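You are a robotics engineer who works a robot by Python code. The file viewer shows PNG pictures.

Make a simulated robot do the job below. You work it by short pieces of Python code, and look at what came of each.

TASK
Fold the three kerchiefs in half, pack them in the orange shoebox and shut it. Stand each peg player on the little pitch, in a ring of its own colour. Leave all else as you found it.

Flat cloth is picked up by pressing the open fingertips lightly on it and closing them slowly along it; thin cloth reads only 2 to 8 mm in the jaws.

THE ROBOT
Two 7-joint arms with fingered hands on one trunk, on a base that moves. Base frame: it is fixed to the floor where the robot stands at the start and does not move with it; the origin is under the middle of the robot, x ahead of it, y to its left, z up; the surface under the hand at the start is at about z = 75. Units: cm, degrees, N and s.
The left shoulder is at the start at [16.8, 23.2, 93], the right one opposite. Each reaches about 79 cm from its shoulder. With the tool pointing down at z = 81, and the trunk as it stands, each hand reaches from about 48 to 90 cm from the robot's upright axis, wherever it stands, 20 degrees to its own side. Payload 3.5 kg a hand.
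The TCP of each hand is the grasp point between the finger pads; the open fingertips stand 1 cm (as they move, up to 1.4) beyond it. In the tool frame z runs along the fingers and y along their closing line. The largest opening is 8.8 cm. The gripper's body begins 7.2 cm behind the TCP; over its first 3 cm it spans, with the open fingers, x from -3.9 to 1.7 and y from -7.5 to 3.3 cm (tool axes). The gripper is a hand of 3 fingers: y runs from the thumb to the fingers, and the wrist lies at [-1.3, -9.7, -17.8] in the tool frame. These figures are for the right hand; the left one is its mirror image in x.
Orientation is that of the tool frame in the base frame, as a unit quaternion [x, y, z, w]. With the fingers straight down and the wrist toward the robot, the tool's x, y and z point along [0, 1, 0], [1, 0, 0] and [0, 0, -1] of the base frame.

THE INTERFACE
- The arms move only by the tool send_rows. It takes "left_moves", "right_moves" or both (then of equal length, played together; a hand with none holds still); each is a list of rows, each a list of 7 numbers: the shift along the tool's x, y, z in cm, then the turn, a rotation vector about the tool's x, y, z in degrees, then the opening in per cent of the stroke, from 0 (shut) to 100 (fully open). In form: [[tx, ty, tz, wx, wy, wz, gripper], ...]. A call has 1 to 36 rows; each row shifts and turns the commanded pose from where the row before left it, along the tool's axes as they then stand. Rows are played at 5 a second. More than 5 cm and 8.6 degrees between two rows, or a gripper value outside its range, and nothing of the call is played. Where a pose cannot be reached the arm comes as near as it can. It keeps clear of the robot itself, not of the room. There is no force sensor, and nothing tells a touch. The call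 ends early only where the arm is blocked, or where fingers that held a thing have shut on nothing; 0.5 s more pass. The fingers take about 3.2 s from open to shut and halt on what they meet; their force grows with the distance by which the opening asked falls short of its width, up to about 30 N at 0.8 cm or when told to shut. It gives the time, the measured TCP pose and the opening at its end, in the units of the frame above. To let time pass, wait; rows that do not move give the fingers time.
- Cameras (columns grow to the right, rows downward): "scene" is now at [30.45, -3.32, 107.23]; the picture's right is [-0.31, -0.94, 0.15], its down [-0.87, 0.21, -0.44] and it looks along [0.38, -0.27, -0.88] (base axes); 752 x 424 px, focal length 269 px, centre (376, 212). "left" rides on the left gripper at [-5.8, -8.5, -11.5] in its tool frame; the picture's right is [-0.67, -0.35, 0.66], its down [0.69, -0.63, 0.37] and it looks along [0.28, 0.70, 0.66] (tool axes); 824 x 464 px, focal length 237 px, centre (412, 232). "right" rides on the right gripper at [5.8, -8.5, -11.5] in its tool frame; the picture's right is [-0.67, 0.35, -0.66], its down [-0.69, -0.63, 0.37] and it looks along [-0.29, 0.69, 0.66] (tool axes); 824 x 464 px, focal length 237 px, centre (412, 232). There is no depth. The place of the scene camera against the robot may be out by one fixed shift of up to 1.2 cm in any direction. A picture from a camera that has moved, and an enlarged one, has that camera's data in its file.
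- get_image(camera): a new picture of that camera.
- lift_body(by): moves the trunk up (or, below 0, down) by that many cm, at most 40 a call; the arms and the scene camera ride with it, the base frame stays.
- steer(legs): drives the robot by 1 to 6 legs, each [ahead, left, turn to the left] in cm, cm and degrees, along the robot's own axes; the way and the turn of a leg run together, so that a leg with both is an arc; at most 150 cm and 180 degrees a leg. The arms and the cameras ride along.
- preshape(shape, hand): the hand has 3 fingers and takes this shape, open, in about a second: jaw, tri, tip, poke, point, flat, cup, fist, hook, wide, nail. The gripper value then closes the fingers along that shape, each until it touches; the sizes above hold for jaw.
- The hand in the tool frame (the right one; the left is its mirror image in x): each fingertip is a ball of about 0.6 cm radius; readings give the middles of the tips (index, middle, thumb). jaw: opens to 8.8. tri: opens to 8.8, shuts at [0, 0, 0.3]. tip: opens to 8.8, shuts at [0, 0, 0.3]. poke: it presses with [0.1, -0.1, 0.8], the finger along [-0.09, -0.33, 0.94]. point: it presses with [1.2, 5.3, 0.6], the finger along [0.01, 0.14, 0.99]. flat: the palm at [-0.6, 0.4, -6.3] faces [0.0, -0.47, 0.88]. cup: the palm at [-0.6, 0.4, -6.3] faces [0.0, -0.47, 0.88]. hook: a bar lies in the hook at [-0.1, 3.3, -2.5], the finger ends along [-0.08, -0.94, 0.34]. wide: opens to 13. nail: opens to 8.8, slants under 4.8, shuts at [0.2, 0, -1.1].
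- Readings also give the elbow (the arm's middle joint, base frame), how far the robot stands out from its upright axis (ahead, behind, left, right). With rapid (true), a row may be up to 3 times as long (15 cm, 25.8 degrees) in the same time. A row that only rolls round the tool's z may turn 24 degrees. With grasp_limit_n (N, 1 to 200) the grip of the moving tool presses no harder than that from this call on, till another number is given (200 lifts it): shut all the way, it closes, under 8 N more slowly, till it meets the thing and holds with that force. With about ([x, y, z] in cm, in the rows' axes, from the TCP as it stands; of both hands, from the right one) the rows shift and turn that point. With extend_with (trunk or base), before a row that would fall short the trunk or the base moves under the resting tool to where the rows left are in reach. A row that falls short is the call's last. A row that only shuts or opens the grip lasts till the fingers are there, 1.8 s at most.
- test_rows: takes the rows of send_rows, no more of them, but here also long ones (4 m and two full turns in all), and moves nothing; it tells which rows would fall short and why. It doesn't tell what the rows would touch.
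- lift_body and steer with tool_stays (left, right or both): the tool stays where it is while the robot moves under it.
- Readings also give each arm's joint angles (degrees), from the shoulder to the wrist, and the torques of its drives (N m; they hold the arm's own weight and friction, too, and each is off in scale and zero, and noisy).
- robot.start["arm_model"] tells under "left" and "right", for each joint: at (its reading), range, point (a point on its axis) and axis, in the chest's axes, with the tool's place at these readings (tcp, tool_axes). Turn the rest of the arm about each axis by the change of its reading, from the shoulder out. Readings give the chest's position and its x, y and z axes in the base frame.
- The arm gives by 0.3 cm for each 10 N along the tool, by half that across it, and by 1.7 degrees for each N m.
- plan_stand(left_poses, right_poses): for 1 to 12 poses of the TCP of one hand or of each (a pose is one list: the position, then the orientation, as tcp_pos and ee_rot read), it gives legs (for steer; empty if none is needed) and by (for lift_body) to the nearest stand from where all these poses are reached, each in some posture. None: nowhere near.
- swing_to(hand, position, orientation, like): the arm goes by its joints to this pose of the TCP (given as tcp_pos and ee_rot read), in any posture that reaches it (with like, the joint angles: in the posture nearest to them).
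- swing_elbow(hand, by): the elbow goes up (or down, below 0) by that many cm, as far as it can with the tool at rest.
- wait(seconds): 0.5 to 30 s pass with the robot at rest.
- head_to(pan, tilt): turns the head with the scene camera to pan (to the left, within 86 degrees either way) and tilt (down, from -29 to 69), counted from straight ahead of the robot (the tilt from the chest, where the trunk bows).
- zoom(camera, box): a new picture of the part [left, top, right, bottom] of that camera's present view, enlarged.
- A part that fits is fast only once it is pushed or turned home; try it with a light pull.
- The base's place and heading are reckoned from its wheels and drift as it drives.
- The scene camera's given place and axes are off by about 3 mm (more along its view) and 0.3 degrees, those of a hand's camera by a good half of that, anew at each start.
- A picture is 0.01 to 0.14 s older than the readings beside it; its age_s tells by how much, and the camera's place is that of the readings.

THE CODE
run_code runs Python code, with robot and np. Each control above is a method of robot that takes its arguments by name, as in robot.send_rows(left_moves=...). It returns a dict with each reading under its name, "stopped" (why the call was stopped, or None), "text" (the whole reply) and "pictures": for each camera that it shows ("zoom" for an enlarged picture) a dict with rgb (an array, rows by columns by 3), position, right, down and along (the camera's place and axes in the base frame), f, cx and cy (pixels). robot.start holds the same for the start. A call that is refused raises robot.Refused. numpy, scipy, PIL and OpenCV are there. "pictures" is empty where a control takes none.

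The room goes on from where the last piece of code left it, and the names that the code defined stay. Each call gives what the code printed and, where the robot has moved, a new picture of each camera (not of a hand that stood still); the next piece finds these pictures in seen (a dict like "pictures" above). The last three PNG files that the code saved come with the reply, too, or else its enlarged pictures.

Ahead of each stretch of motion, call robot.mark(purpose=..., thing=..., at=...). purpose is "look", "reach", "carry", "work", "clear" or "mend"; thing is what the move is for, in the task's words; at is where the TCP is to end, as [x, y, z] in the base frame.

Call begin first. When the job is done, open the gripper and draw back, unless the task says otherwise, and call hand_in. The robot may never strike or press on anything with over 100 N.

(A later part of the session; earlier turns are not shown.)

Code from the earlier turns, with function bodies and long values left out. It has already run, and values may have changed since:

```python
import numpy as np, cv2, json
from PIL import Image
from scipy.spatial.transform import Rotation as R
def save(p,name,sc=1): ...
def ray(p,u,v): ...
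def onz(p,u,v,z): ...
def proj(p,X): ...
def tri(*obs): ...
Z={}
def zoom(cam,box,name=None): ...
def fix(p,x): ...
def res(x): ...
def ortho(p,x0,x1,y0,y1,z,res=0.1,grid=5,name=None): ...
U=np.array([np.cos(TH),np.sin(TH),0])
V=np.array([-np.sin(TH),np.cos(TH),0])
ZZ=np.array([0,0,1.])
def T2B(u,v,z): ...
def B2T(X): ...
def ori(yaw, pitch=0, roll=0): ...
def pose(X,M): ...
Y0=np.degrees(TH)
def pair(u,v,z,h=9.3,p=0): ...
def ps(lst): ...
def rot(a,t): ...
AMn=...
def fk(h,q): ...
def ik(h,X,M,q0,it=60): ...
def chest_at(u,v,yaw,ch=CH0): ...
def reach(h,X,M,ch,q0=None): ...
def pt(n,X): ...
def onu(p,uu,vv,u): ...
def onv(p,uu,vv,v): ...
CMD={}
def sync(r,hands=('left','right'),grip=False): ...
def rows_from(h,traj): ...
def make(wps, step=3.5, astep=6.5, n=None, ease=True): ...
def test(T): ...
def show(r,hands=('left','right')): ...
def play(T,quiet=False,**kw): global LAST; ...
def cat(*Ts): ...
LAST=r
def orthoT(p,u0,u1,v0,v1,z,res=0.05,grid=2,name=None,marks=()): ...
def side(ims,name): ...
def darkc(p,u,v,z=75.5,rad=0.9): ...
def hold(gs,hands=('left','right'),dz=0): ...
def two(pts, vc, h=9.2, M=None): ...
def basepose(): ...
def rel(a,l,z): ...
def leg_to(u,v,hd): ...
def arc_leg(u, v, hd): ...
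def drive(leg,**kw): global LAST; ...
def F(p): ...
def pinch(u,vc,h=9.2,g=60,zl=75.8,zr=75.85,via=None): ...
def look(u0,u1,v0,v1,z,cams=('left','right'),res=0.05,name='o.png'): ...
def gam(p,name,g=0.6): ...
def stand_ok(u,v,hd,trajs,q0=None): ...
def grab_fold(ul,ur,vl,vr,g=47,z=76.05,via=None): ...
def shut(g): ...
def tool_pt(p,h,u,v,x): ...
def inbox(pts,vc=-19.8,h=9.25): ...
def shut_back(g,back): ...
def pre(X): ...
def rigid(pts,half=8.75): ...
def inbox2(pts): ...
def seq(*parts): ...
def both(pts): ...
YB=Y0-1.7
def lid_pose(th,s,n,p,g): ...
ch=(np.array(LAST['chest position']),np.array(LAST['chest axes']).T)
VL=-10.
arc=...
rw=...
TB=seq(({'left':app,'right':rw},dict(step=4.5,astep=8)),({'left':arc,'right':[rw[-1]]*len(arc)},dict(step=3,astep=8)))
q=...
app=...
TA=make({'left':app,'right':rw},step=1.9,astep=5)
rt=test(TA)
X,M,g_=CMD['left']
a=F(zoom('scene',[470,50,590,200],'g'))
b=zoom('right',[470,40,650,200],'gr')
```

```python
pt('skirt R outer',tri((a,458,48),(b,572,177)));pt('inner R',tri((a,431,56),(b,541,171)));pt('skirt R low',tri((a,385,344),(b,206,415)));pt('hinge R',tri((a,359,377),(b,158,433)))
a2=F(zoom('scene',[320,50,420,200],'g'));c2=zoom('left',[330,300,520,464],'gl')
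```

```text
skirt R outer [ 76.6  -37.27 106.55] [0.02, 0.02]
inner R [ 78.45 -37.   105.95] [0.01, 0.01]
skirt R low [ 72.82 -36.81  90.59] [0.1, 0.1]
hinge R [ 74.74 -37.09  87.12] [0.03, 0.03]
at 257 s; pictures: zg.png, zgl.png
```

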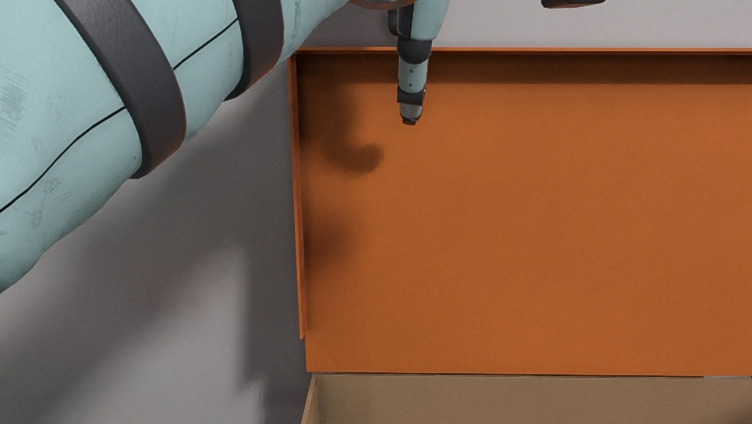

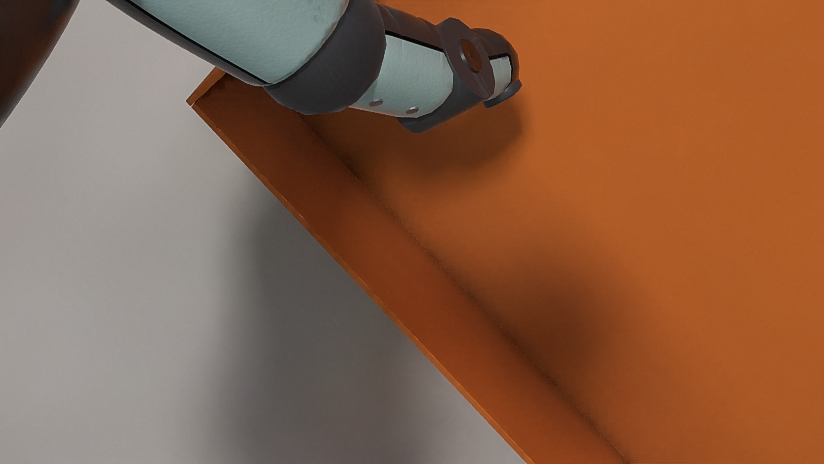

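```python
pt('skirt L outer',tri((a2,288,48),(c2,187,102)))
for v in (-2.0,-2.4,-2.8): print(v,'outer',B2T(onv(c2,187,102,v)),'inner edge',B2T(onv(c2,310,122,v-0.3)),B2T(onv(c2,625,460,v-0.3)))
print('scene v of outer corner',B2T(onu(a2,288,48,78.5)),'plate bottom corner',B2T(onu(a2,306,371,77.5)))
L=robot.get_image(camera='left')['pictures']['left']
print('hinge line from left cam',B2T(onz(L,660,462,86.3)),B2T(onz(L,822,398,86.3)))
X=np.array(LAST['left_tcp_pos']);M=R.from_quat(LAST['left_ee_rot']).as_matrix()
print([B2T(X+M@np.array(t)) for t in LAST['left_fingertips']])
```

```text
skirt L outer [ 78.67  -2.8  106.36] [0.03, 0.03]
-2.0 outer [ 79.52  -2.   106.15] inner edge [ 81.49  -2.3  102.56] [78.65 -2.3  90.06]
-2.4 outer [ 79.09  -2.4  106.27] inner edge [ 80.99  -2.7  102.79] [78.23 -2.7  90.68]
-2.8 outer [ 78.66  -2.8  106.39] inner edge [ 80.49  -3.1  103.03] [77.82 -3.1  91.3 ]
scene v of outer corner [ 78.5   -2.82 106.34] plate bottom corner [77.5  -2.64 86.07]
hinge line from left cam [ 76.89 -11.73  86.3 ] [ 76.52 -20.54  86.3 ]
[array([ 81.83, -10.44, 107.09]), array([ 81.96,  -8.96, 107.11]), array([ 76.53,  -9.7 , 103.29])]
at 257 s; pictures: none, as the robot has not moved
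```

```python
sync(LAST,('left',));X,M,g_=CMD['left']
robot.mark(purpose='reach',thing='lid of the orange shoebox',at=list(X+U*0.3-ZZ*1.1))
r=play(make({'left':[(X+U*0.42-ZZ*0.2,M,g_),(X+U*0.42-ZZ*1.1,M,g_)]},n=5))
zoom('left',[300,120,560,380],'gl');
```

```text
t 258.0 stopped None
left T [ 79.49  -9.76 104.36] err [-0.    0.02  0.  ] ang [-0. -0.  0.] w 5.31 tips [[-0.59, 3.2, 0.26], [0.89, 3.28, 0.29], [0.0, -3.34, 0.31]] 
   q [133.0, 21.8, -57.0, 34.6, 54.3, -68.4, 65.2] tau [15.41, 5.3, 3.34, 0.52, -0.27, 0.36, 0.05] elbowT [ 39.69   8.28 102.6 ]
at 258 s; pictures: scene, left, zgl.png
```

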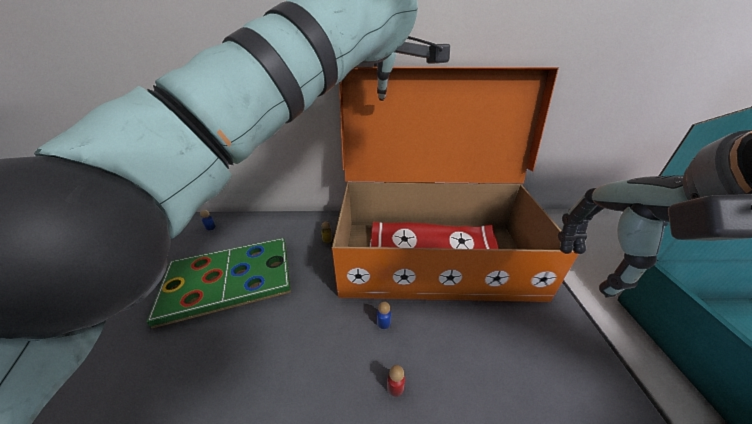

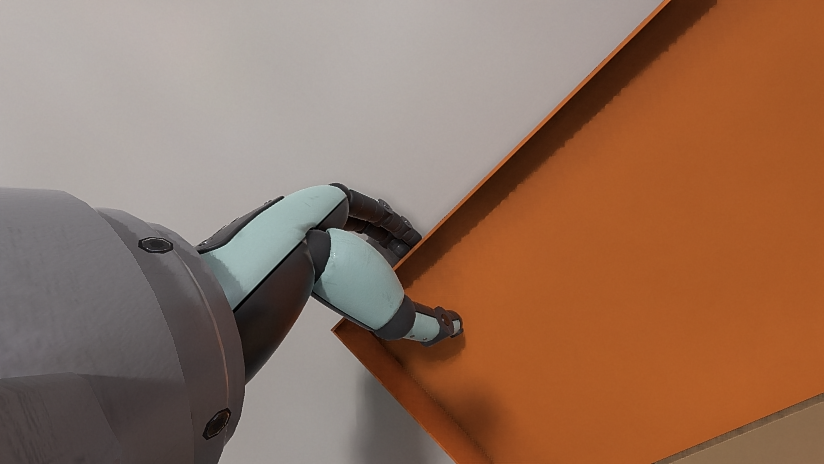

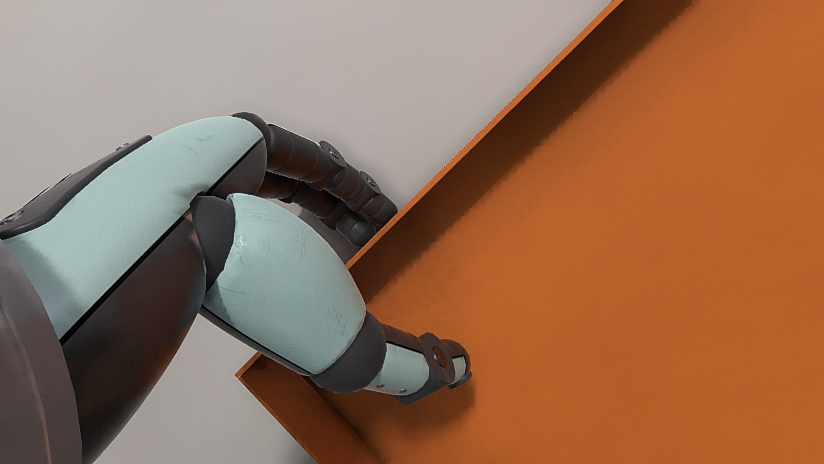

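```python
HU=77.2
robot.mark(purpose='work',thing='lid of the orange shoebox',at=list(lid_pose(84,18.3,1.3,37,53)[0]))
T=make({'left':[(X+U*0.15-ZZ*2.0,M,60),lid_pose(95,18.7,1.5,35,58),lid_pose(84,18.3,1.3,37,53)]},step=0.9)
r=play(T);zoom('left',[300,120,560,380],'gl');
```

```text
t 260.3 stopped None
left T [ 73.98  -9.84 103.04] err [-0.02  0.09 -0.09] ang [0.1 0.2 0.2] w 4.61 tips [[-0.45, 2.98, 0.31], [0.88, 3.04, 0.28], [0.04, -2.97, 0.24]] 
   q [126.8, 32.7, -58.2, 66.1, 55.7, -86.1, 84.6] tau [14.38, 4.92, 5.26, 0.0, -0.34, 0.12, 0.11] elbowT [ 41.01  14.53 100.8 ]
at 260 s; pictures: scene, left, zgl.png
```

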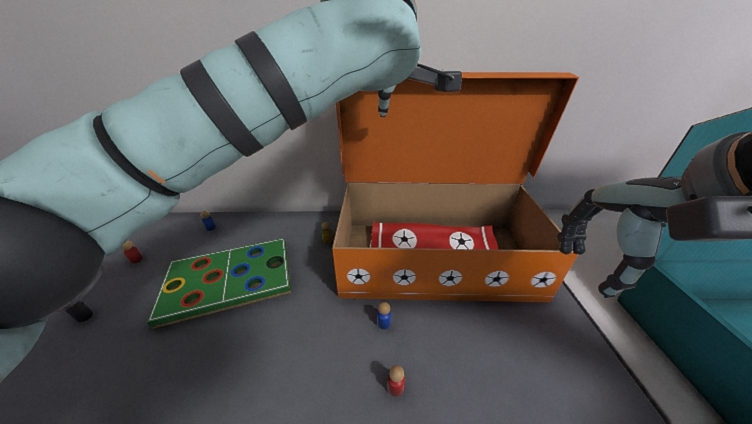

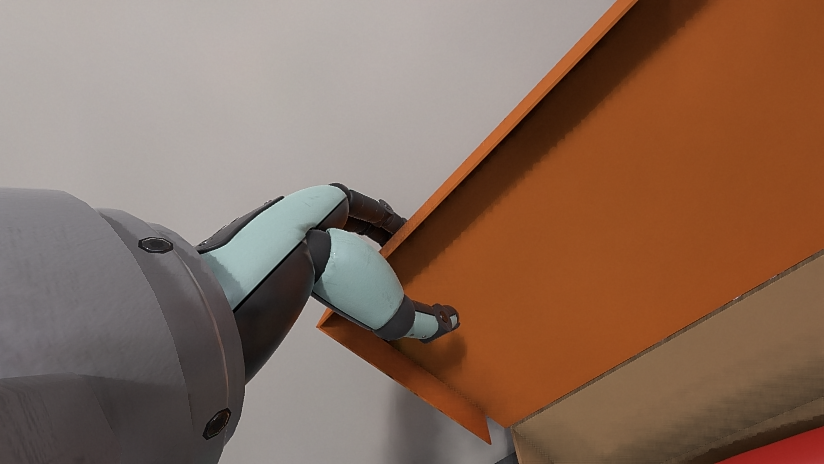

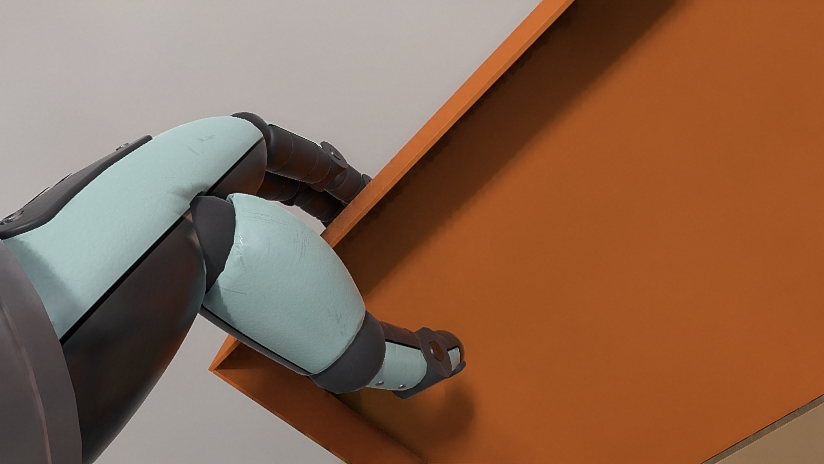

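```python
arc=[lid_pose(*a) for a in ((70,18,1.0,40,50),(55,17.5,0.95,44,47),(40,17.0,0.95,49,46),(30,16.7,0.95,53,46),(21,16.6,0.95,55,46))]
robot.mark(purpose='work',thing='lid of the orange shoebox',at=list(arc[-1][0]))
T=make({'left':arc},step=1.5);rt=test(T)
if 'every row' in rt['text']:
    r=play(T);zoom('left',[300,120,600,400],'gl');zoom('right',[0,0,400,300],'gr')
```

```text
every row is in reach
left fingertips at the last pose, as now bent (base frame): [[54.7, -31.5, 93.4], [55.2, -30.2, 93.4], [51.6, -29.8, 88.6]]
t 264.5 stopped None
left T [ 60.27 -10.05  91.19] err [-0.03 -0.1   0.02] ang [-0.3  0.2 -0. ] w 4.14 tips [[-0.42, 2.6, 0.31], [0.84, 2.69, 0.31], [-0.04, -2.71, 0.24]] 
   q [107.5, 39.3, -67.2, 115.5, 37.2, -120.4, 125.4] tau [12.79, 2.93, 6.35, 0.1, -0.55, -0.19, 0.06] elbowT [41.48 20.46 91.  ]
at 264 s; pictures: scene, left, zgl.png, zgr.png
```

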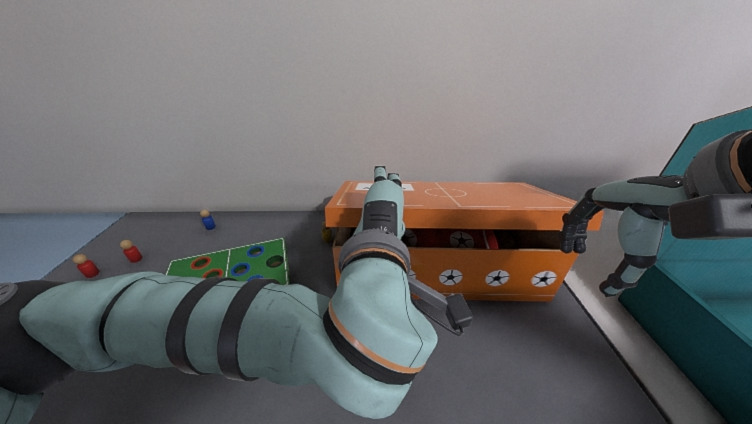

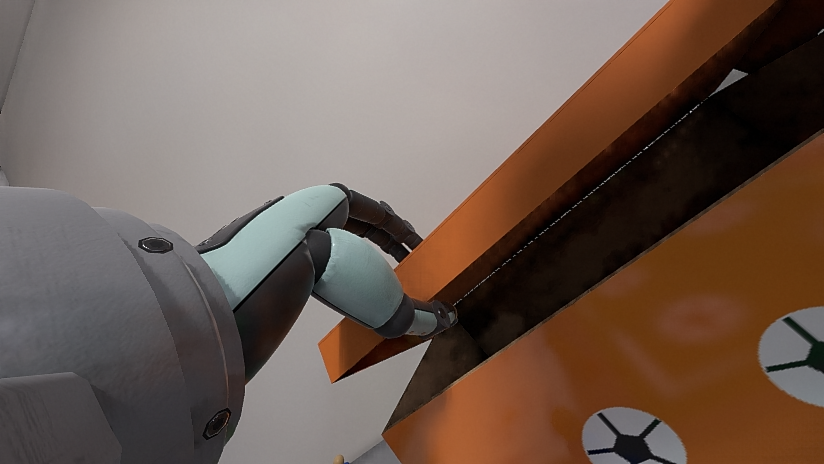

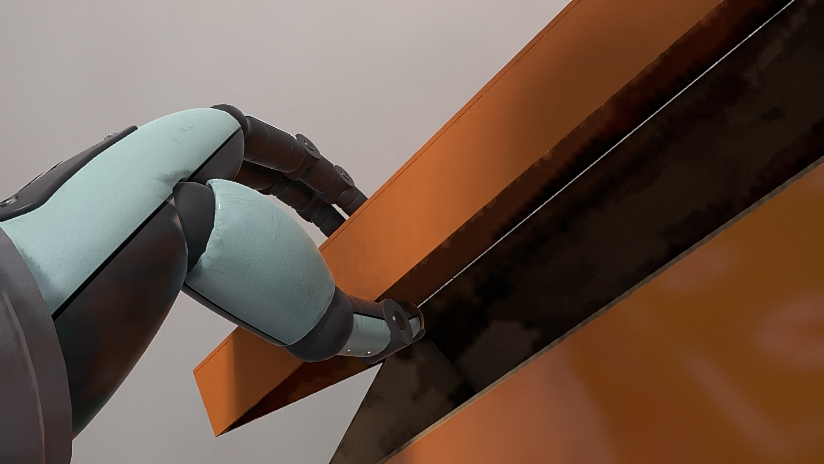

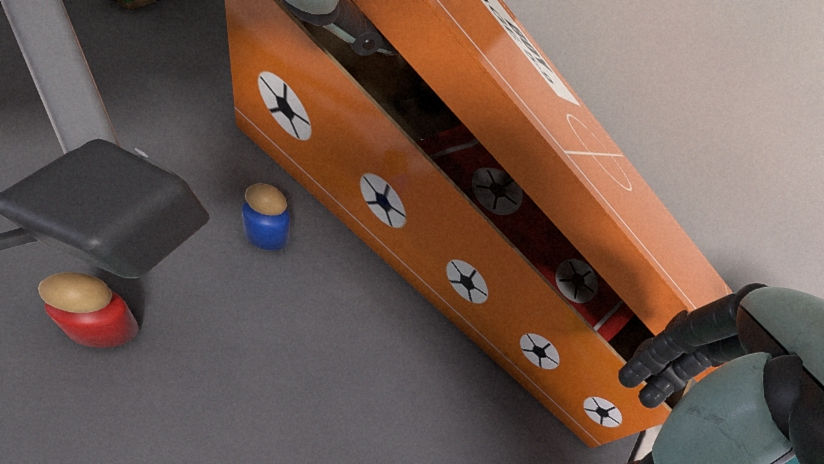

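```python
def tip_pose(u,z,p,g):
    M=ori(YB,p);return (T2B(u,VL,z)-M@np.array([0,0.6+g*0.0442,0.33]),M,g)
w=[tip_pose(61.6,92.4,45,53),tip_pose(61.0,91.4,35,60),tip_pose(60.7,89,28,60),tip_pose(60.6,87.1,24,60)]
robot.mark(purpose='work',thing='lid of the orange shoebox',at=list(w[-1][0]))
T=make({'left':w},step=0.8,astep=3.5);rt=test(T)
if 'every row' in rt['text']:
    r=play(T);zoom('right',[0,0,480,320],'gr');zoom('scene',[310,170,620,320],'g')
```

```text
every row is in reach
left fingertips at the last pose, as now bent (base frame): [[52.6, -30.7, 86.9], [53.3, -29.5, 86.9], [48.3, -28.5, 84.8]]
t 267.5 stopped None
left T [ 57.6  -10.01  86.08] err [ 0.06 -0.13  0.  ] ang [-0.2 -0.2  0.1] w 5.1 tips [[-0.52, 3.14, 0.31], [0.87, 3.24, 0.22], [0.01, -3.34, 0.16]] 
   q [105.1, 35.7, -54.7, 111.5, 72.9, -129.9, 123.8] tau [12.35, 3.68, 6.06, -0.01, -0.53, -0.04, 0.03] elbowT [41.65 19.14 89.9 ]
at 267 s; pictures: scene, left, zgr.png, zg.png
```

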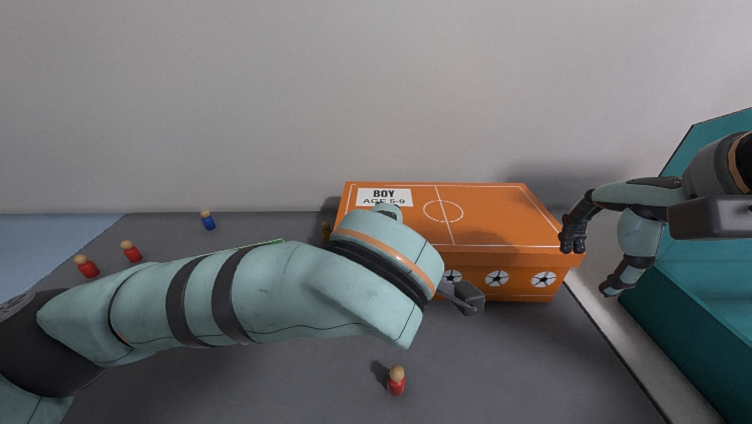

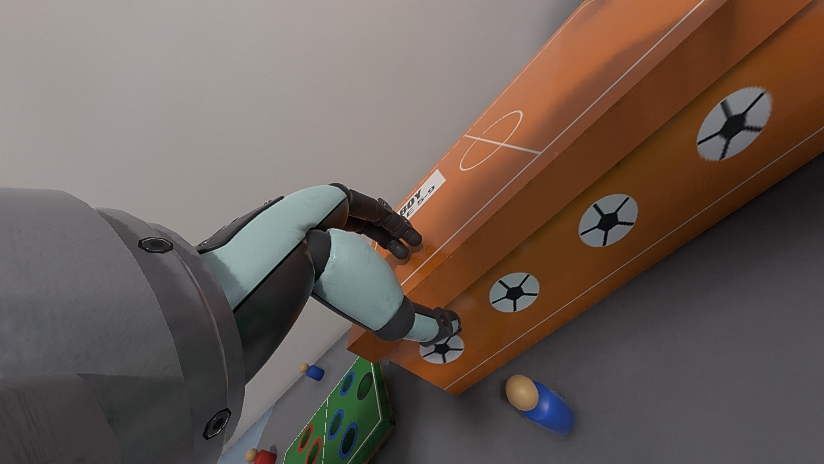

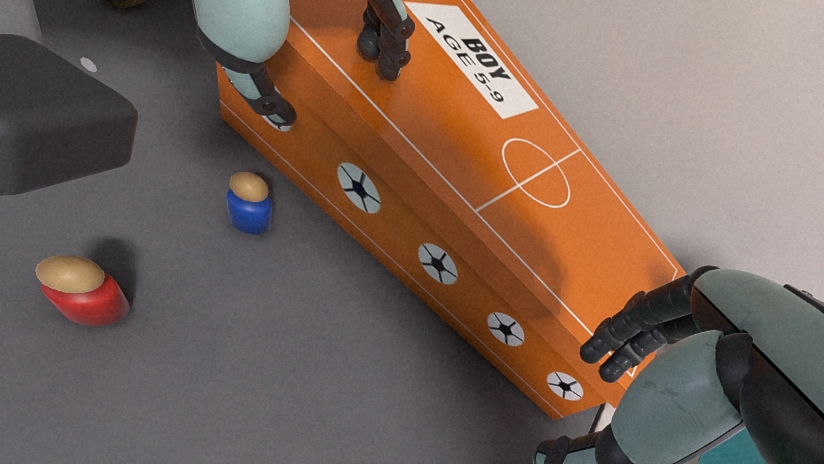

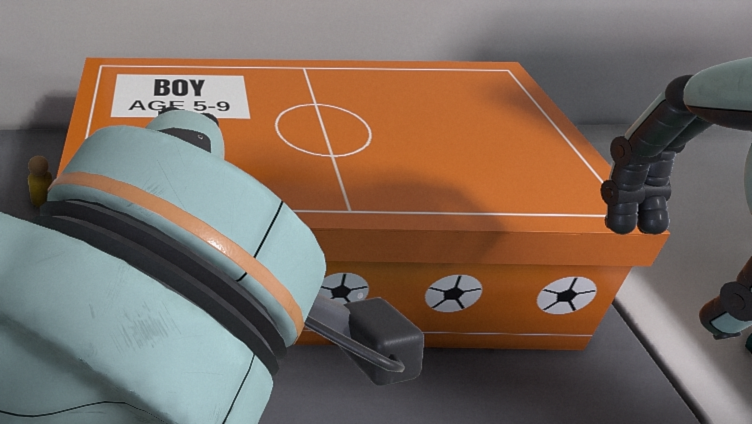

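```python
import inspect
ims=[]
for c in ('scene','left','right'):
    p=robot.get_image(camera=c)['pictures'][c]; Z['now_'+c]=p; save(p,f'n_{c}.png')
```

```text
at 267 s; pictures: n_scene.png, n_left.png, n_right.png
```

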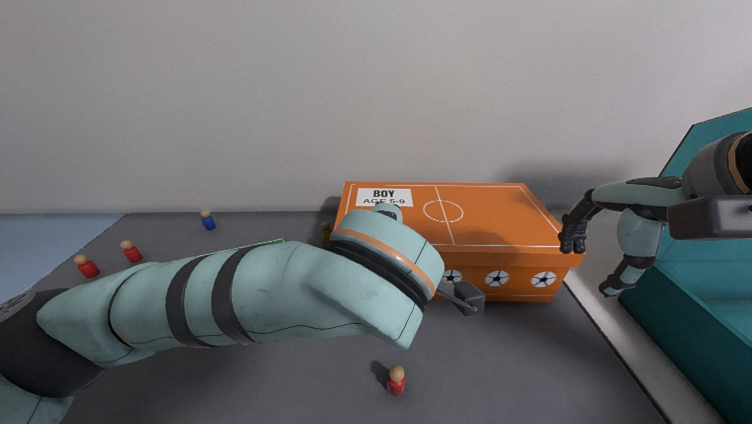

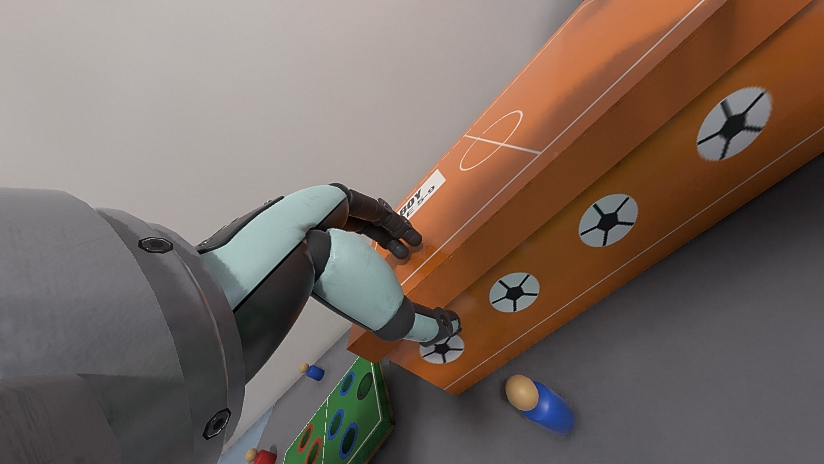

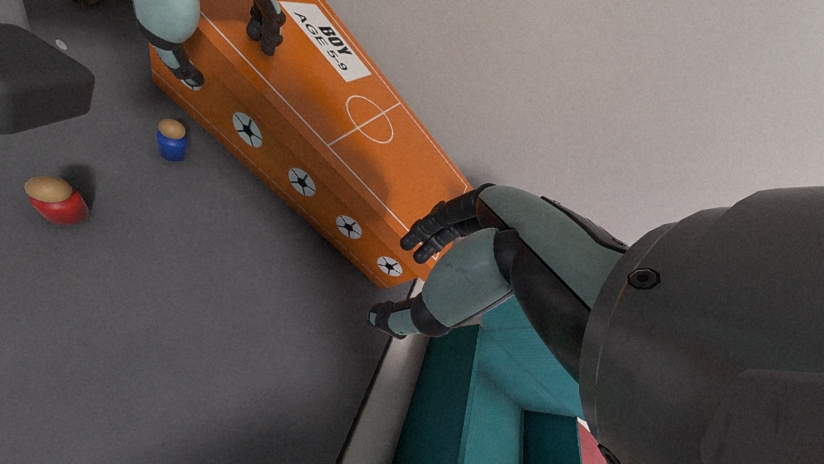

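```python
X,M,g=CMD['left']
robot.mark(purpose='work',thing='lid of the orange shoebox',at=list(map(float,X-0.5*ZZ)))
T={'left':[(X-0.25*ZZ,M,g),(X-0.5*ZZ,M,g)]}
play(T)
p=zoom('left',[330,170,560,400],'a')
```

```text
t 268.1 stopped None
left T [57.55 -9.96 85.74] err [ 0.03 -0.07  0.16] ang [-0.3 -0.4  0.2] w 5.12 tips [[-0.52, 3.14, 0.31], [0.98, 3.28, 0.33], [0.01, -3.34, 0.16]] 
   q [104.6, 35.7, -55.0, 111.7, 72.1, -129.6, 123.8] tau [11.04, 3.23, 4.95, 0.0, -0.16, 0.13, 0.04] elbowT [41.52 19.2  89.7 ]
at 268 s; pictures: scene, left, za.png
```

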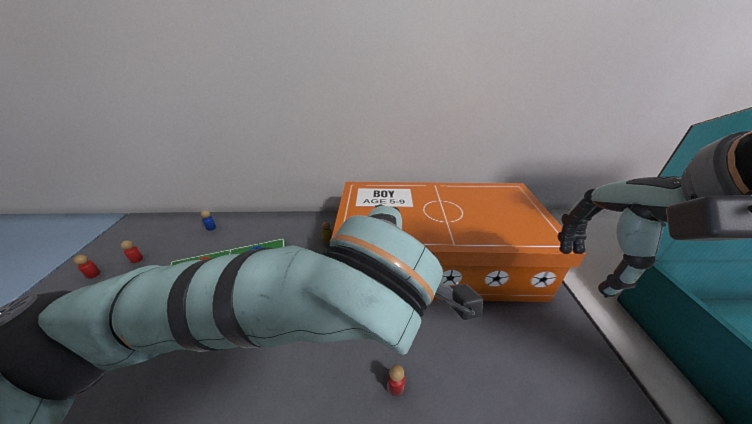

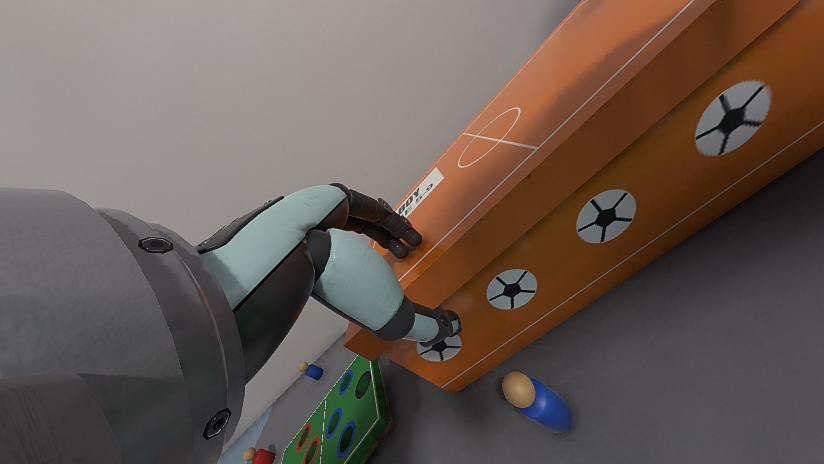

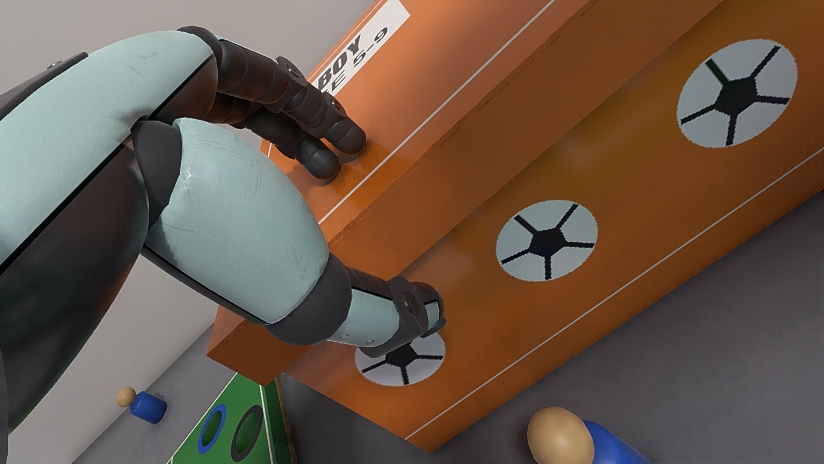

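```python
PEG={'black':(54.6,35.8),'red2':(62.9,41.4),'red1':(66.6,36.4),'blue1':(76.2,27.1),'yellow':(72.1,1.15),'blue2':(53.2,-9.9),'red3':(44.5,-11.0),'blue3':(30.2,-10.3)}
SOCb={'Y':(63.84,2.52),'Rf':(67.73,-0.93),'Rm':(63.76,-3.2),'Rn':(59.84,-0.73),'Bm':(63.64,-7.55),'Bf':(67.52,-9.98),'Bn':(59.64,-9.81),'K':(63.48,-13.21)}
for h in AMn: print(h,AMn[h]['rg'].tolist(),AMn[h]['at'])
def yaws_ok(h,st,X,zs=(0,7),pitch=0,roll=0,ys=range(-90,91,10)):
    ch=chest_at(*st);ok=[]
    for y in ys:
        good=True;q=AMn[h]['at']
        for dz in zs:
            q,e,P=reach(h,X+dz*ZZ,ori(y,pitch,roll),ch,q)
            m=np.minimum(q-AMn[h]['rg'][:,0],AMn[h]['rg'][:,1]-q).min()
            if e>0.1 or q[3]<15: good=False;break
        if good: ok.append(y)
    return ok
def rng(l): return '-' if not l else f'{l[0]}..{l[-1]}'+('' if len(l)==(l[-1]-l[0])//10+1 else '*')
def table(st):
    print('stand',st)
    for h in ('left','right'):
        print(' ',h,{k:rng(yaws_ok(h,st,T2B(*v,77.9))) for k,v in PEG.items()})
        print(' ',h,{k:rng(yaws_ok(h,st,np.r_[v,78.5])) for k,v in SOCb.items()})
import time;t0=time.time()
table((-5,-8.2,-20.7));print(time.time()-t0)
```

```text
left [[-66.0, 170.0], [-23.0, 147.0], [-147.0, 147.0], [2.0, 144.0], [-164.0, 164.0], [-164.0, 164.0], [-172.0, 172.0]] [ 120.72   74.6   -54.19  122.82  124.03 -121.4   116.33]
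right [[-66.0, 170.0], [-23.0, 147.0], [-147.0, 147.0], [2.0, 144.0], [-164.0, 164.0], [-164.0, 164.0], [-172.0, 172.0]] [ 157.24  102.68  -86.43  123.99 -115.98  109.68 -161.16]
stand (-5, -8.2, -20.7)
  left {'black': '-90..80', 'red2': '-70..90', 'red1': '-70..90', 'blue1': '-40..30', 'yellow': '-90..30', 'blue2': '-90..50', 'red3': '-90..30', 'blue3': '-20..-20'}
  left {'Y': '-90..80', 'Rf': '-90..90', 'Rm': '-90..80', 'Rn': '-90..70', 'Bm': '-90..80', 'Bf': '-90..80', 'Bn': '-90..70', 'K': '-90..70'}
  right {'black': '-', 'red2': '-', 'red1': '-', 'blue1': '-', 'yellow': '-', 'blue2': '-90..90*', 'red3': '-90..90*', 'blue3': '-90..-40'}
  right {'Y': '-', 'Rf': '-', 'Rm': '-', 'Rn': '-', 'Bm': '-', 'Bf': '-', 'Bn': '-30..20', 'K': '-10..10'}
10.910611867904663
at 268 s; pictures: none, as the robot has not moved
```

```python
for st in [(-10,6,-20.7),(-12,8,-20.7),(-9,8,-30),(-8,10,-35),(-8,4,-25)]:
    table(st)
```

```text
stand (-10, 6, -20.7)
  left {'black': '-90..80', 'red2': '-90..90', 'red1': '-70..60', 'blue1': '-', 'yellow': '-', 'blue2': '-90..10', 'red3': '-90..30', 'blue3': '-90..10'}
  left {'Y': '-90..70', 'Rf': '-90..70', 'Rm': '-90..70', 'Rn': '-90..70', 'Bm': '-90..60', 'Bf': '-90..30', 'Bn': '-90..60', 'K': '-90..40'}
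  right {'black': '-', 'red2': '-', 'red1': '-', 'blue1': '-', 'yellow': '-', 'blue2': '-90..90*', 'red3': '-90..20', 'blue3': '-90..-90'}
  right {'Y': '-10..0', 'Rf': '-', 'Rm': '-30..10', 'Rn': '-50..20', 'Bm': '-40..10', 'Bf': '-', 'Bn': '-70..10', 'K': '-50..0'}
stand (-12, 8, -20.7)
  left {'black': '-90..80', 'red2': '-80..70', 'red1': '-70..50', 'blue1': '-', 'yellow': '-', 'blue2': '-90..0', 'red3': '-90..20', 'blue3': '-90..10'}
  left {'Y': '-90..70', 'Rf': '-90..50', 'Rm': '-90..60', 'Rn': '-90..70', 'Bm': '-90..40', 'Bf': '-70..20', 'Bn': '-90..50', 'K': '-80..20'}
  right {'black': '-', 'red2': '-', 'red1': '-', 'blue1': '-', 'yellow': '-', 'blue2': '-90..90*', 'red3': '-90..10', 'blue3': '-90..-90'}
  right {'Y': '0..0', 'Rf': '-', 'Rm': '-30..0', 'Rn': '-50..10', 'Bm': '-40..0', 'Bf': '-', 'Bn': '-70..10', 'K': '-50..0'}
stand (-9, 8, -30)
  left {'black': '-90..60', 'red2': '-90..90', 'red1': '-90..90', 'blue1': '-50..30', 'yellow': '-60..-10', 'blue2': '-90..40', 'red3': '-90..30', 'blue3': '-90..0'}
  left {'Y': '-90..70', 'Rf': '-90..70', 'Rm': '-90..70', 'Rn': '-90..60', 'Bm': '-90..60', 'Bf': '-90..60', 'Bn': '-90..60', 'K': '-90..60'}
  right {'black': '-', 'red2': '-', 'red1': '-', 'blue1': '-', 'yellow': '-', 'blue2': '-90..90*', 'red3': '-90..90*', 'blue3': '-90..-80'}
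  right {'Y': '-', 'Rf': '-', 'Rm': '-', 'Rn': '-30..10', 'Bm': '-20..-10', 'Bf': '-', 'Bn': '-50..10', 'K': '-30..-10'}
stand (-8, 10, -35)
  left {'black': '-90..50', 'red2': '-90..80', 'red1': '-90..90', 'blue1': '-70..40', 'yellow': '-80..10', 'blue2': '-90..30', 'red3': '-90..30', 'blue3': '-90..-10'}
  left {'Y': '-90..60', 'Rf': '-90..70', 'Rm': '-90..60', 'Rn': '-90..50', 'Bm': '-90..60', 'Bf': '-90..60', 'Bn': '-90..60', 'K': '-90..60'}
  right {'black': '-', 'red2': '-', 'red1': '-', 'blue1': '-', 'yellow': '-', 'blue2': '-90..90*', 'red3': '-90..90*', 'blue3': '-90..-80'}
  right {'Y': '-', 'Rf': '-', 'Rm': '-', 'Rn': '-30..10', 'Bm': '-10..-10', 'Bf': '-', 'Bn': '-50..0', 'K': '-20..-10'}
stand (-8, 4, -25)
  left {'black': '-90..70', 'red2': '-90..90', 'red1': '-90..90', 'blue1': '-40..20', 'yellow': '-60..-10', 'blue2': '-90..40', 'red3': '-90..30', 'blue3': '-90..0'}
  left {'Y': '-90..70', 'Rf': '-90..70', 'Rm': '-90..70', 'Rn': '-90..70', 'Bm': '-90..70', 'Bf': '-90..60', 'Bn': '-90..60', 'K': '-90..60'}
  right {'black': '-', 'red2': '-', 'red1': '-', 'blue1': '-', 'yellow': '-', 'blue2': '-90..90*', 'red3': '-90..90*', 'blue3': '-90..-80'}
  right {'Y': '-', 'Rf': '-', 'Rm': '-10..0', 'Rn': '-30..20', 'Bm': '-30..0', 'Bf': '-', 'Bn': '-60..10', 'K': '-40..0'}
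at 268 s; pictures: none, as the robot has not moved
```

```python
def tst(h,wps):
    r=robot.test_rows(**{h+'_moves':rows_from(h,wps)});print(r['text'][:700]);return r
for yaw,p in [(-20,0),(-20,-8),(-10,-8),(-35,-8),(-20,-15)]:
    M=ori(yaw,p);print('--',yaw,p)
    tst('left',[(T2B(52,-10,89),ori(-20,10),50),(T2B(44,-10,87),M,50),(T2B(30.2,-10.3,84),M,50),(T2B(30.2,-10.3,77.9),M,50)])
M=ori(-10)
tst('left',[(T2B(52,-10,89),ori(-20,10),50),(T2B(60,15,87),M,50),(T2B(76.2,27.1,84),M,50),(T2B(76.2,27.1,77.9),M,50)])
print(robot.plan_stand(left_poses=[pose(T2B(30.2,-10.3,77.9),ori(-25)),pose(T2B(76.2,27.1,77.9),ori(-10)),pose(T2B(72.1,1.15,77.9),ori(-25)),pose(T2B(62.9,41.4,77.9),ori(-10))])['text'])
```

```text
-- -20 0
left hand would fall short: row 3, 4 (row 3: the arm would meet the robot's body; short by 1.3 cm and 0.0 degrees; the last pose is in reach with the trunk moved by 5.0 cm; with extend_with the robot looks for a place from which the rows are in reach)
left fingertips at the last pose, as now bent (base frame): [[27.6, -21.9, 77.6], [28.2, -20.6, 77.6], [21.7, -19.2, 77.6]]
-- -20 -8
every row is in reach
left fingertips at the last pose, as now bent (base frame): [[27.5, -21.9, 77.1], [28.1, -20.6, 77.1], [21.7, -19.2, 78.1]]
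-- -10 -8
every row is in reach
left fingertips at the last pose, as now bent (base frame): [[27.8, -21.4, 77.1], [28.1, -20.0, 77.1], [21.5, -19.8, 78.1]]
-- -35 -8
every row is in reach
left fingertips at the last pose, as now bent (base frame): [[27.0, -22.5, 77.1], [27.9, -21.4, 77.1], [22.1, -18.4, 78.1]]
-- -20 -15
every row is in reach
left fingertips at the last pose, as now bent (base frame): [[27.4, -21.8, 76.7], [28.0, -20.5, 76.7], [21.7, -19.2, 78.5]]
every row is in reach
left fingertips at the last pose, as now bent (base frame): [[83.9, -2.1, 77.5], [84.2, -0.8, 77.5], [77.6, -0.5, 77.6]]
legs: [[0.0, 15.0, 0.0], [0.0, 0.0, -30.0]]
by: 0.0
at 268 s; pictures: scene
```

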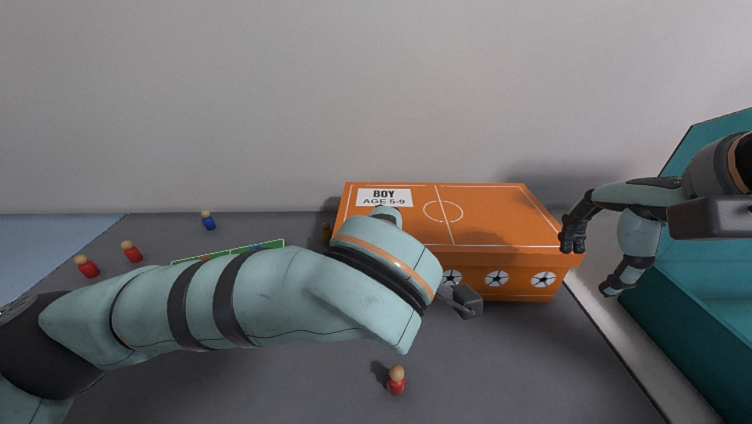

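```python
def zoom_at(cam,X,half,name=None,aspect=1.0):
    p=robot.get_image(camera=cam)['pictures'][cam]
    if cam=='scene': p=F(p)
    c=proj(p,X);H,W=p['rgb'].shape[:2]
    hx,hy=half*aspect,half
    l=int(np.clip(round(c[0]-hx),0,W-2*hx));t=int(np.clip(round(c[1]-hy),0,H-2*hy))
    return zoom(cam,[l,t,int(l+2*hx),int(t+2*hy)],name)
a=zoom_at('left',T2B(53.2,-9.9,77.5),50,'a');b=zoom_at('right',T2B(53.2,-9.9,77.5),40,'b');c=zoom_at('right',T2B(44.5,-11,77.5),45,'c')
for p in (a,b,c): print(p['rgb'].shape,p['f'],p['cx'],p['cy'],B2T(np.array(p['position'])))
```

```text
(464, 824, 3) 1097.9 -154.1 -529.0 [ 44.88 -15.45  92.83]
(464, 824, 3) 1372.3 1775.0 754.0 [ 40.07 -24.   103.71]
(464, 824, 3) 1219.9 2124.1 391.8 [ 40.07 -24.   103.71]
at 268 s; pictures: za.png, zb.png, zc.png
```

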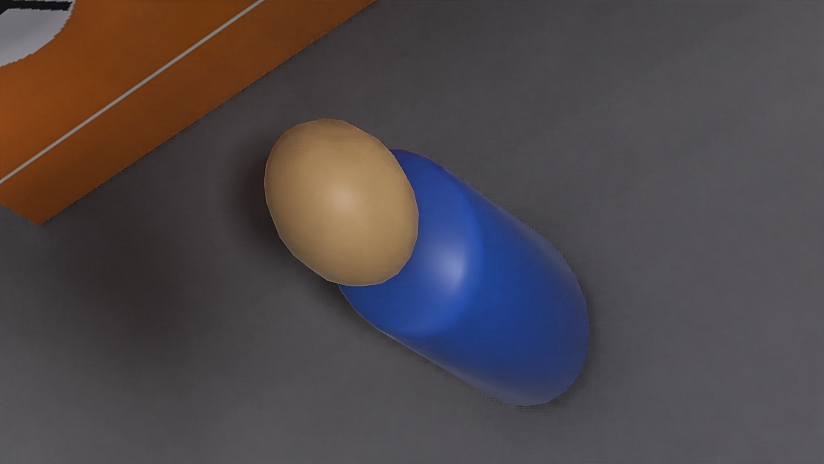

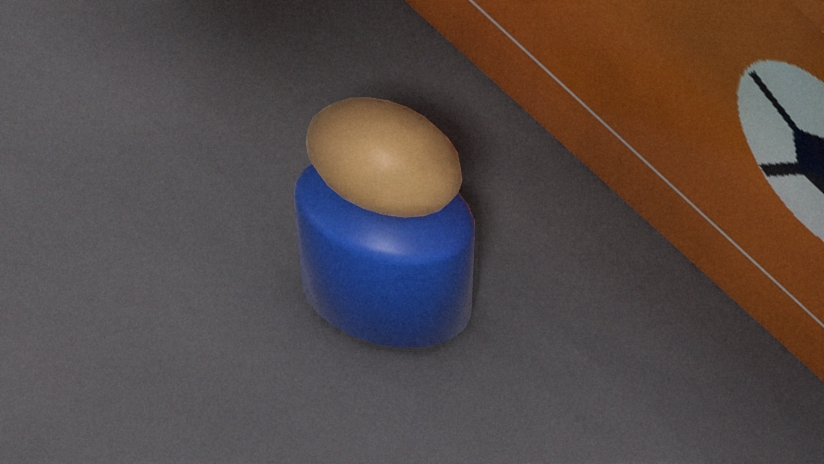

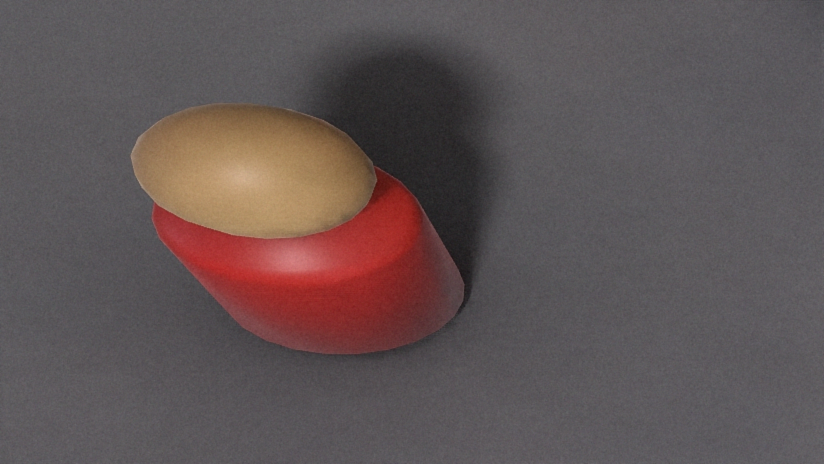

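```python
from scipy.optimize import least_squares
def rays(p,uv):
    uv=np.asarray(uv,float)
    d=np.array(p['along'])+((uv[:,0]-p['cx'])/p['f'])[:,None]*np.array(p['right'])+((uv[:,1]-p['cy'])/p['f'])[:,None]*np.array(p['down'])
    return np.array(p['position'],float),d/np.linalg.norm(d,axis=1)[:,None]
def masks(p,col):
    im=cv2.GaussianBlur(np.asarray(p['rgb']).astype(np.float32),(0,0),1.2);r,g,b=im[...,0],im[...,1],im[...,2]
    head=(r>b*1.28)&(g>r*0.66)&(g<r*0.9)&(b>r*0.3)&(r>45)
    body={'blue':(b>r*1.25)&(b>g*1.18),'red':(r>g*1.35)&(g<r*0.62)&(b>g*0.75),'yellow':(r>b*2.6)&(g>r*0.6),'black':(r<40)&(g<40)&(b<45)}[col]
    return head,body
def comp(m,c):
    m=cv2.morphologyEx(m.astype(np.uint8),cv2.MORPH_OPEN,np.ones((5,5),np.uint8))
    n,lab,st,cen=cv2.connectedComponentsWithStats(m)
    k=min([i for i in range(1,n) if st[i,4]>300],key=lambda i:np.linalg.norm(cen[i]-c))
    cs,_=cv2.findContours((lab==k).astype(np.uint8),cv2.RETR_EXTERNAL,cv2.CHAIN_APPROX_NONE)
    cc=max(cs,key=len);mm=np.zeros_like(m);cv2.drawContours(mm,[cc],-1,1,-1)
    return mm,cc[:,0,:]+0.5
def d_sphere(o,d,C,r):
    w=C-o;return np.linalg.norm(w-(d@w)[:,None]*d,axis=1)-r
def d_cyl(o,d,B,ax,r,h):
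    t0=(d@(B+ax*h/2-o));t=t0[:,None]+np.linspace(-3,3,241)
    P=o+d[:,None,:]*t[...,None]-B;zz=P@ax;rr=np.linalg.norm(P-zz[...,None]*ax,axis=2)
    a=rr-r;b=np.abs(zz-h/2)-h/2
    s=np.minimum(np.maximum(a,b),0)+np.hypot(np.maximum(a,0),np.maximum(b,0))
    return s.min(1)
def peg_edges(p,B,col):
    hm,bm=masks(p,col)
    hm,hc=comp(hm,proj(p,B+4.25*ZZ));bm,bc=comp(bm,proj(p,B+1.7*ZZ))
    dist=cv2.distanceTransform(1-hm,cv2.DIST_L2,3)
    bc=bc[dist[bc[:,1].astype(int),bc[:,0].astype(int)]>12]
    return hc[::4],bc[::4]
for p,B,col in ((Z['a'],T2B(53.2,-9.9,75.1),'blue'),(Z['b'],T2B(53.2,-9.9,75.1),'blue'),(Z['c'],T2B(44.5,-11,75.1),'red')):
    hc,bc=peg_edges(p,B,col);o,dh=rays(p,hc);o,db=rays(p,bc)
    def res(x):
        Bx=np.array([x[0],x[1],75.1]);return np.r_[d_sphere(o,dh,Bx+x[2]*ZZ,x[3]),d_cyl(o,db,Bx,ZZ,x[4],x[5])]
    s=least_squares(res,[B[0],B[1],4.25,0.9,1.05,3.3],loss='soft_l1',f_scale=0.02)
    print(B2T(np.r_[s.x[:2],75.1]),s.x[2:].round(3),np.abs(s.fun).mean().round(3))
```

```text
[53.18 -9.75 75.1 ] [3.75 0.85 1.03 3.35] 0.009
[53.19 -9.44 75.1 ] [3.74 0.84 1.   3.32] 0.013
[ 44.38 -10.63  75.1 ] [3.64 0.84 1.   3.37] 0.016
at 268 s; pictures: none, as the robot has not moved
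```

```python
def circ(C,r,ax=ZZ,n=90):
    e1=np.cross(ax,[1,0,0.]) if abs(ax[0])<0.9 else np.cross(ax,[0,1.,0]);e1/=np.linalg.norm(e1);e2=np.cross(ax,e1)
    a=np.linspace(0,2*np.pi,n);return C+r*(np.cos(a)[:,None]*e1+np.sin(a)[:,None]*e2)
def over(p,curves,name=None,g=1.0):
    im=(255*(np.asarray(p['rgb'])/255.)**g).astype(np.uint8).copy()
    for P,col in curves:
        for q in proj(p,P): cv2.circle(im,(int(round((q[0]-0.5)*16)),int(round((q[1]-0.5)*16))),14,col,-1,cv2.LINE_AA,4)
    if name: Image.fromarray(im).save(name)
    return im
B=T2B(53.18,-9.75,75.1)
over(Z['a'],[(circ(B+h*ZZ,1.03),c) for h,c in ((0,(255,255,0)),(2.4,(255,0,0)),(2.7,(0,255,0)),(3.0,(255,255,255)))],'a.png')
B=T2B(44.38,-10.63,75.1)
over(Z['c'],[(circ(B+h*ZZ,1.0),c) for h,c in ((0,(255,255,0)),(2.4,(0,0,255)),(2.7,(0,255,0)),(3.0,(255,255,255)))],'b.png');
```

```text
at 268 s; pictures: a.png, b.png
```

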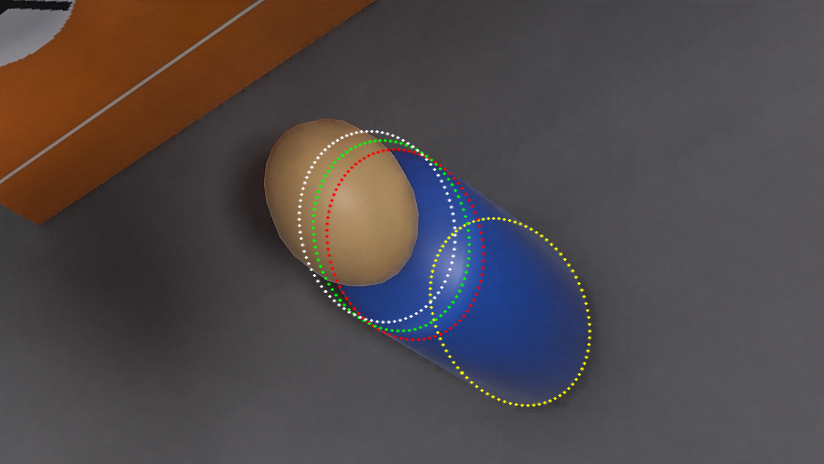

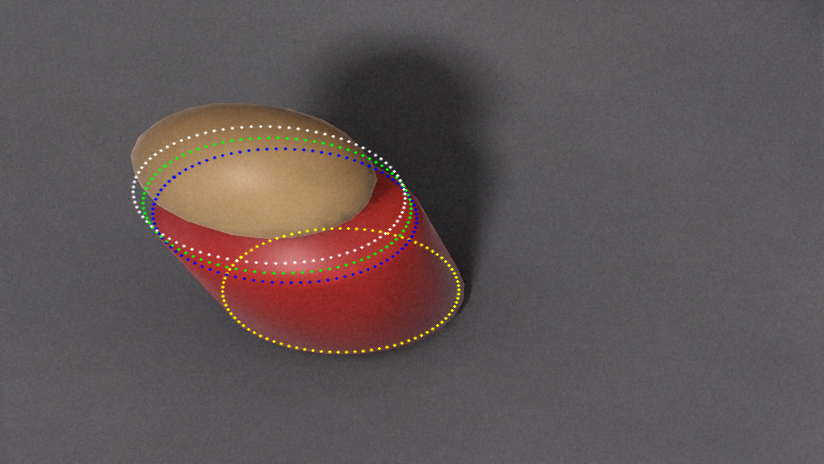

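```python
ZT=75.1;GP=np.array([0.2,0.05,0.3])
def gpose(B,M,hG=2.0): return B+hG*ZZ-M@GP
PEGS={k:T2B(*v,ZT) for k,v in PEG.items()};PEGS['blue2']=T2B(53.18,-9.75,ZT);PEGS['red3']=T2B(44.4,-10.9,ZT)
def hand_spheres(g):
    yt=0.6+0.0442*g;S=[]
    def line(a,b,ra,rb,nm,n=6):
        for t in np.linspace(0,1,n): S.append((np.array(a)*(1-t)+np.array(b)*t,ra*(1-t)+rb*t,nm))
    for x0,x1 in ((-0.5,-1.1),(0.9,1.5)):
        k=(x1*0.6+x0*0.4,4.3+0.011*g,-3.3);line((x0,yt,0.3),k,0.6,0.8,'finger');line(k,(x1,2.6,-7.2),0.8,0.9,'prox')
    k=(0,-2.9-0.018*g,-2.8);line((0,-yt,0.3),k,0.6,0.9,'thumb');line(k,(0,-4.5,-7),0.9,1.5,'thumb2')
    for x in (-1.7,1.1,3.9):
        for y in (-7.5,-4,0,3.3):
            for z in (-7.2,-10.2): S.append((np.array([x,y,z]),0.,'body'))
    S.append((np.array([-6.2,-9.3,-12.3]),3.0,'cam'));S.append((np.array([1.3,-9.7,-17.8]),5.5,'wrist'))
    return np.array([s[0] for s in S]),np.array([s[1] for s in S]),[s[2] for s in S]
def sd_box(P,lo,hi):
    q=np.maximum(np.array(lo)-P,P-np.array(hi));return np.linalg.norm(np.maximum(q,0),axis=1)+np.minimum(q.max(1),0)
def sd_peg(P,B):
    rr=np.linalg.norm((P-B)[:,:2],axis=1);z=P[:,2]-B[2];a=rr-1.07;b=np.abs(z-1.3)-1.3
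    return np.minimum(np.minimum(np.maximum(a,b),0)+np.hypot(np.maximum(a,0),np.maximum(b,0)),np.hypot(rr,z-3.75)-0.86)
def clear(traj,skip=(),held=None,top=4):
    best={}
    def upd(o,d,i,nm):
        j=int(np.argmin(d))
        if o not in best or d[j]<best[o][0]: best[o]=(round(float(d[j]),2),i,nm[j])
    for i,(X,M,g) in enumerate(traj):
        C,r,nm=hand_spheres(max(g,22))
        if held is not None: C=np.r_[C,[held]];r=np.r_[r,1.1];nm=nm+['peg']
        P=X+C@M.T;PT=np.stack([P@U,P@V,P[:,2]],1)
        upd('box',sd_box(PT,(57.8,-36.3,75),(76.6,-3.2,86))-r,i,nm);upd('lid',sd_box(PT,(57,-37,83),(77.5,-2.5,86.5))-r,i,nm)
        upd('wall',83.05-PT[:,0]-r,i,nm);upd('pitch',sd_box(P,(57.6,-15.7,75),(69.8,5,77.15))-r,i,nm)
        for k,B in PEGS.items():
            if k not in skip: upd(k,sd_peg(P,B)-r,i,nm)
    print(sorted(best.items(),key=lambda a:a[1][0])[:top])
print(B2T(np.array([10.,20,0])),np.array([10.,20,0])@U,np.array([10.,20,0])@V,YB)
Mg=ori(-82,0,18);Xg=gpose(PEGS['blue2'],Mg)
T=make({'left':[(T2B(54.5,-10,87.6),ori(-30,20,2),55),(T2B(51.8,-9.9,86.5),ori(-58,8,12),46),(Xg+4*ZZ-0.2*U,Mg,40)]})
clear(T['left'][2:],top=6);clear([(Xg+d*ZZ,Mg,40) for d in (4,3,2,1,0)],top=6);print(len(T['left']));r=test(T)
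print(stand_ok(-5,-8.2,-20.7,T))
```

```text
[ 2.44 22.23  0.  ] 2.4401763146538595 22.22713520797051 -22.0
[('lid', (1.09, 9, 'finger')), ('blue2', (1.67, 9, 'finger')), ('box', (1.89, 9, 'finger')), ('red3', (6.66, 8, 'thumb')), ('blue3', (12.2, 9, 'cam')), ('pitch', (15.03, 9, 'thumb'))]
[('blue2', (0.74, 4, 'finger')), ('lid', (0.89, 1, 'finger')), ('box', (1.69, 4, 'finger')), ('red3', (5.2, 4, 'thumb2')), ('blue3', (9.55, 4, 'cam')), ('pitch', (14.35, 4, 'body'))]
12
every row is in reach
left fingertips at the last pose, as now bent (base frame): [[46.1, -30.9, 80.9], [47.4, -30.8, 81.3], [45.6, -24.4, 81.1]]
{'left': (np.float64(0.02), 'elbow min/max', np.float64(111.0), np.float64(117.0), 'q', array([  94.,   37.,  -41.,  111.,   89., -109.,   47.]), 'elbowT', array([41., 22., 85.]))}
at 268 s; pictures: scene
```

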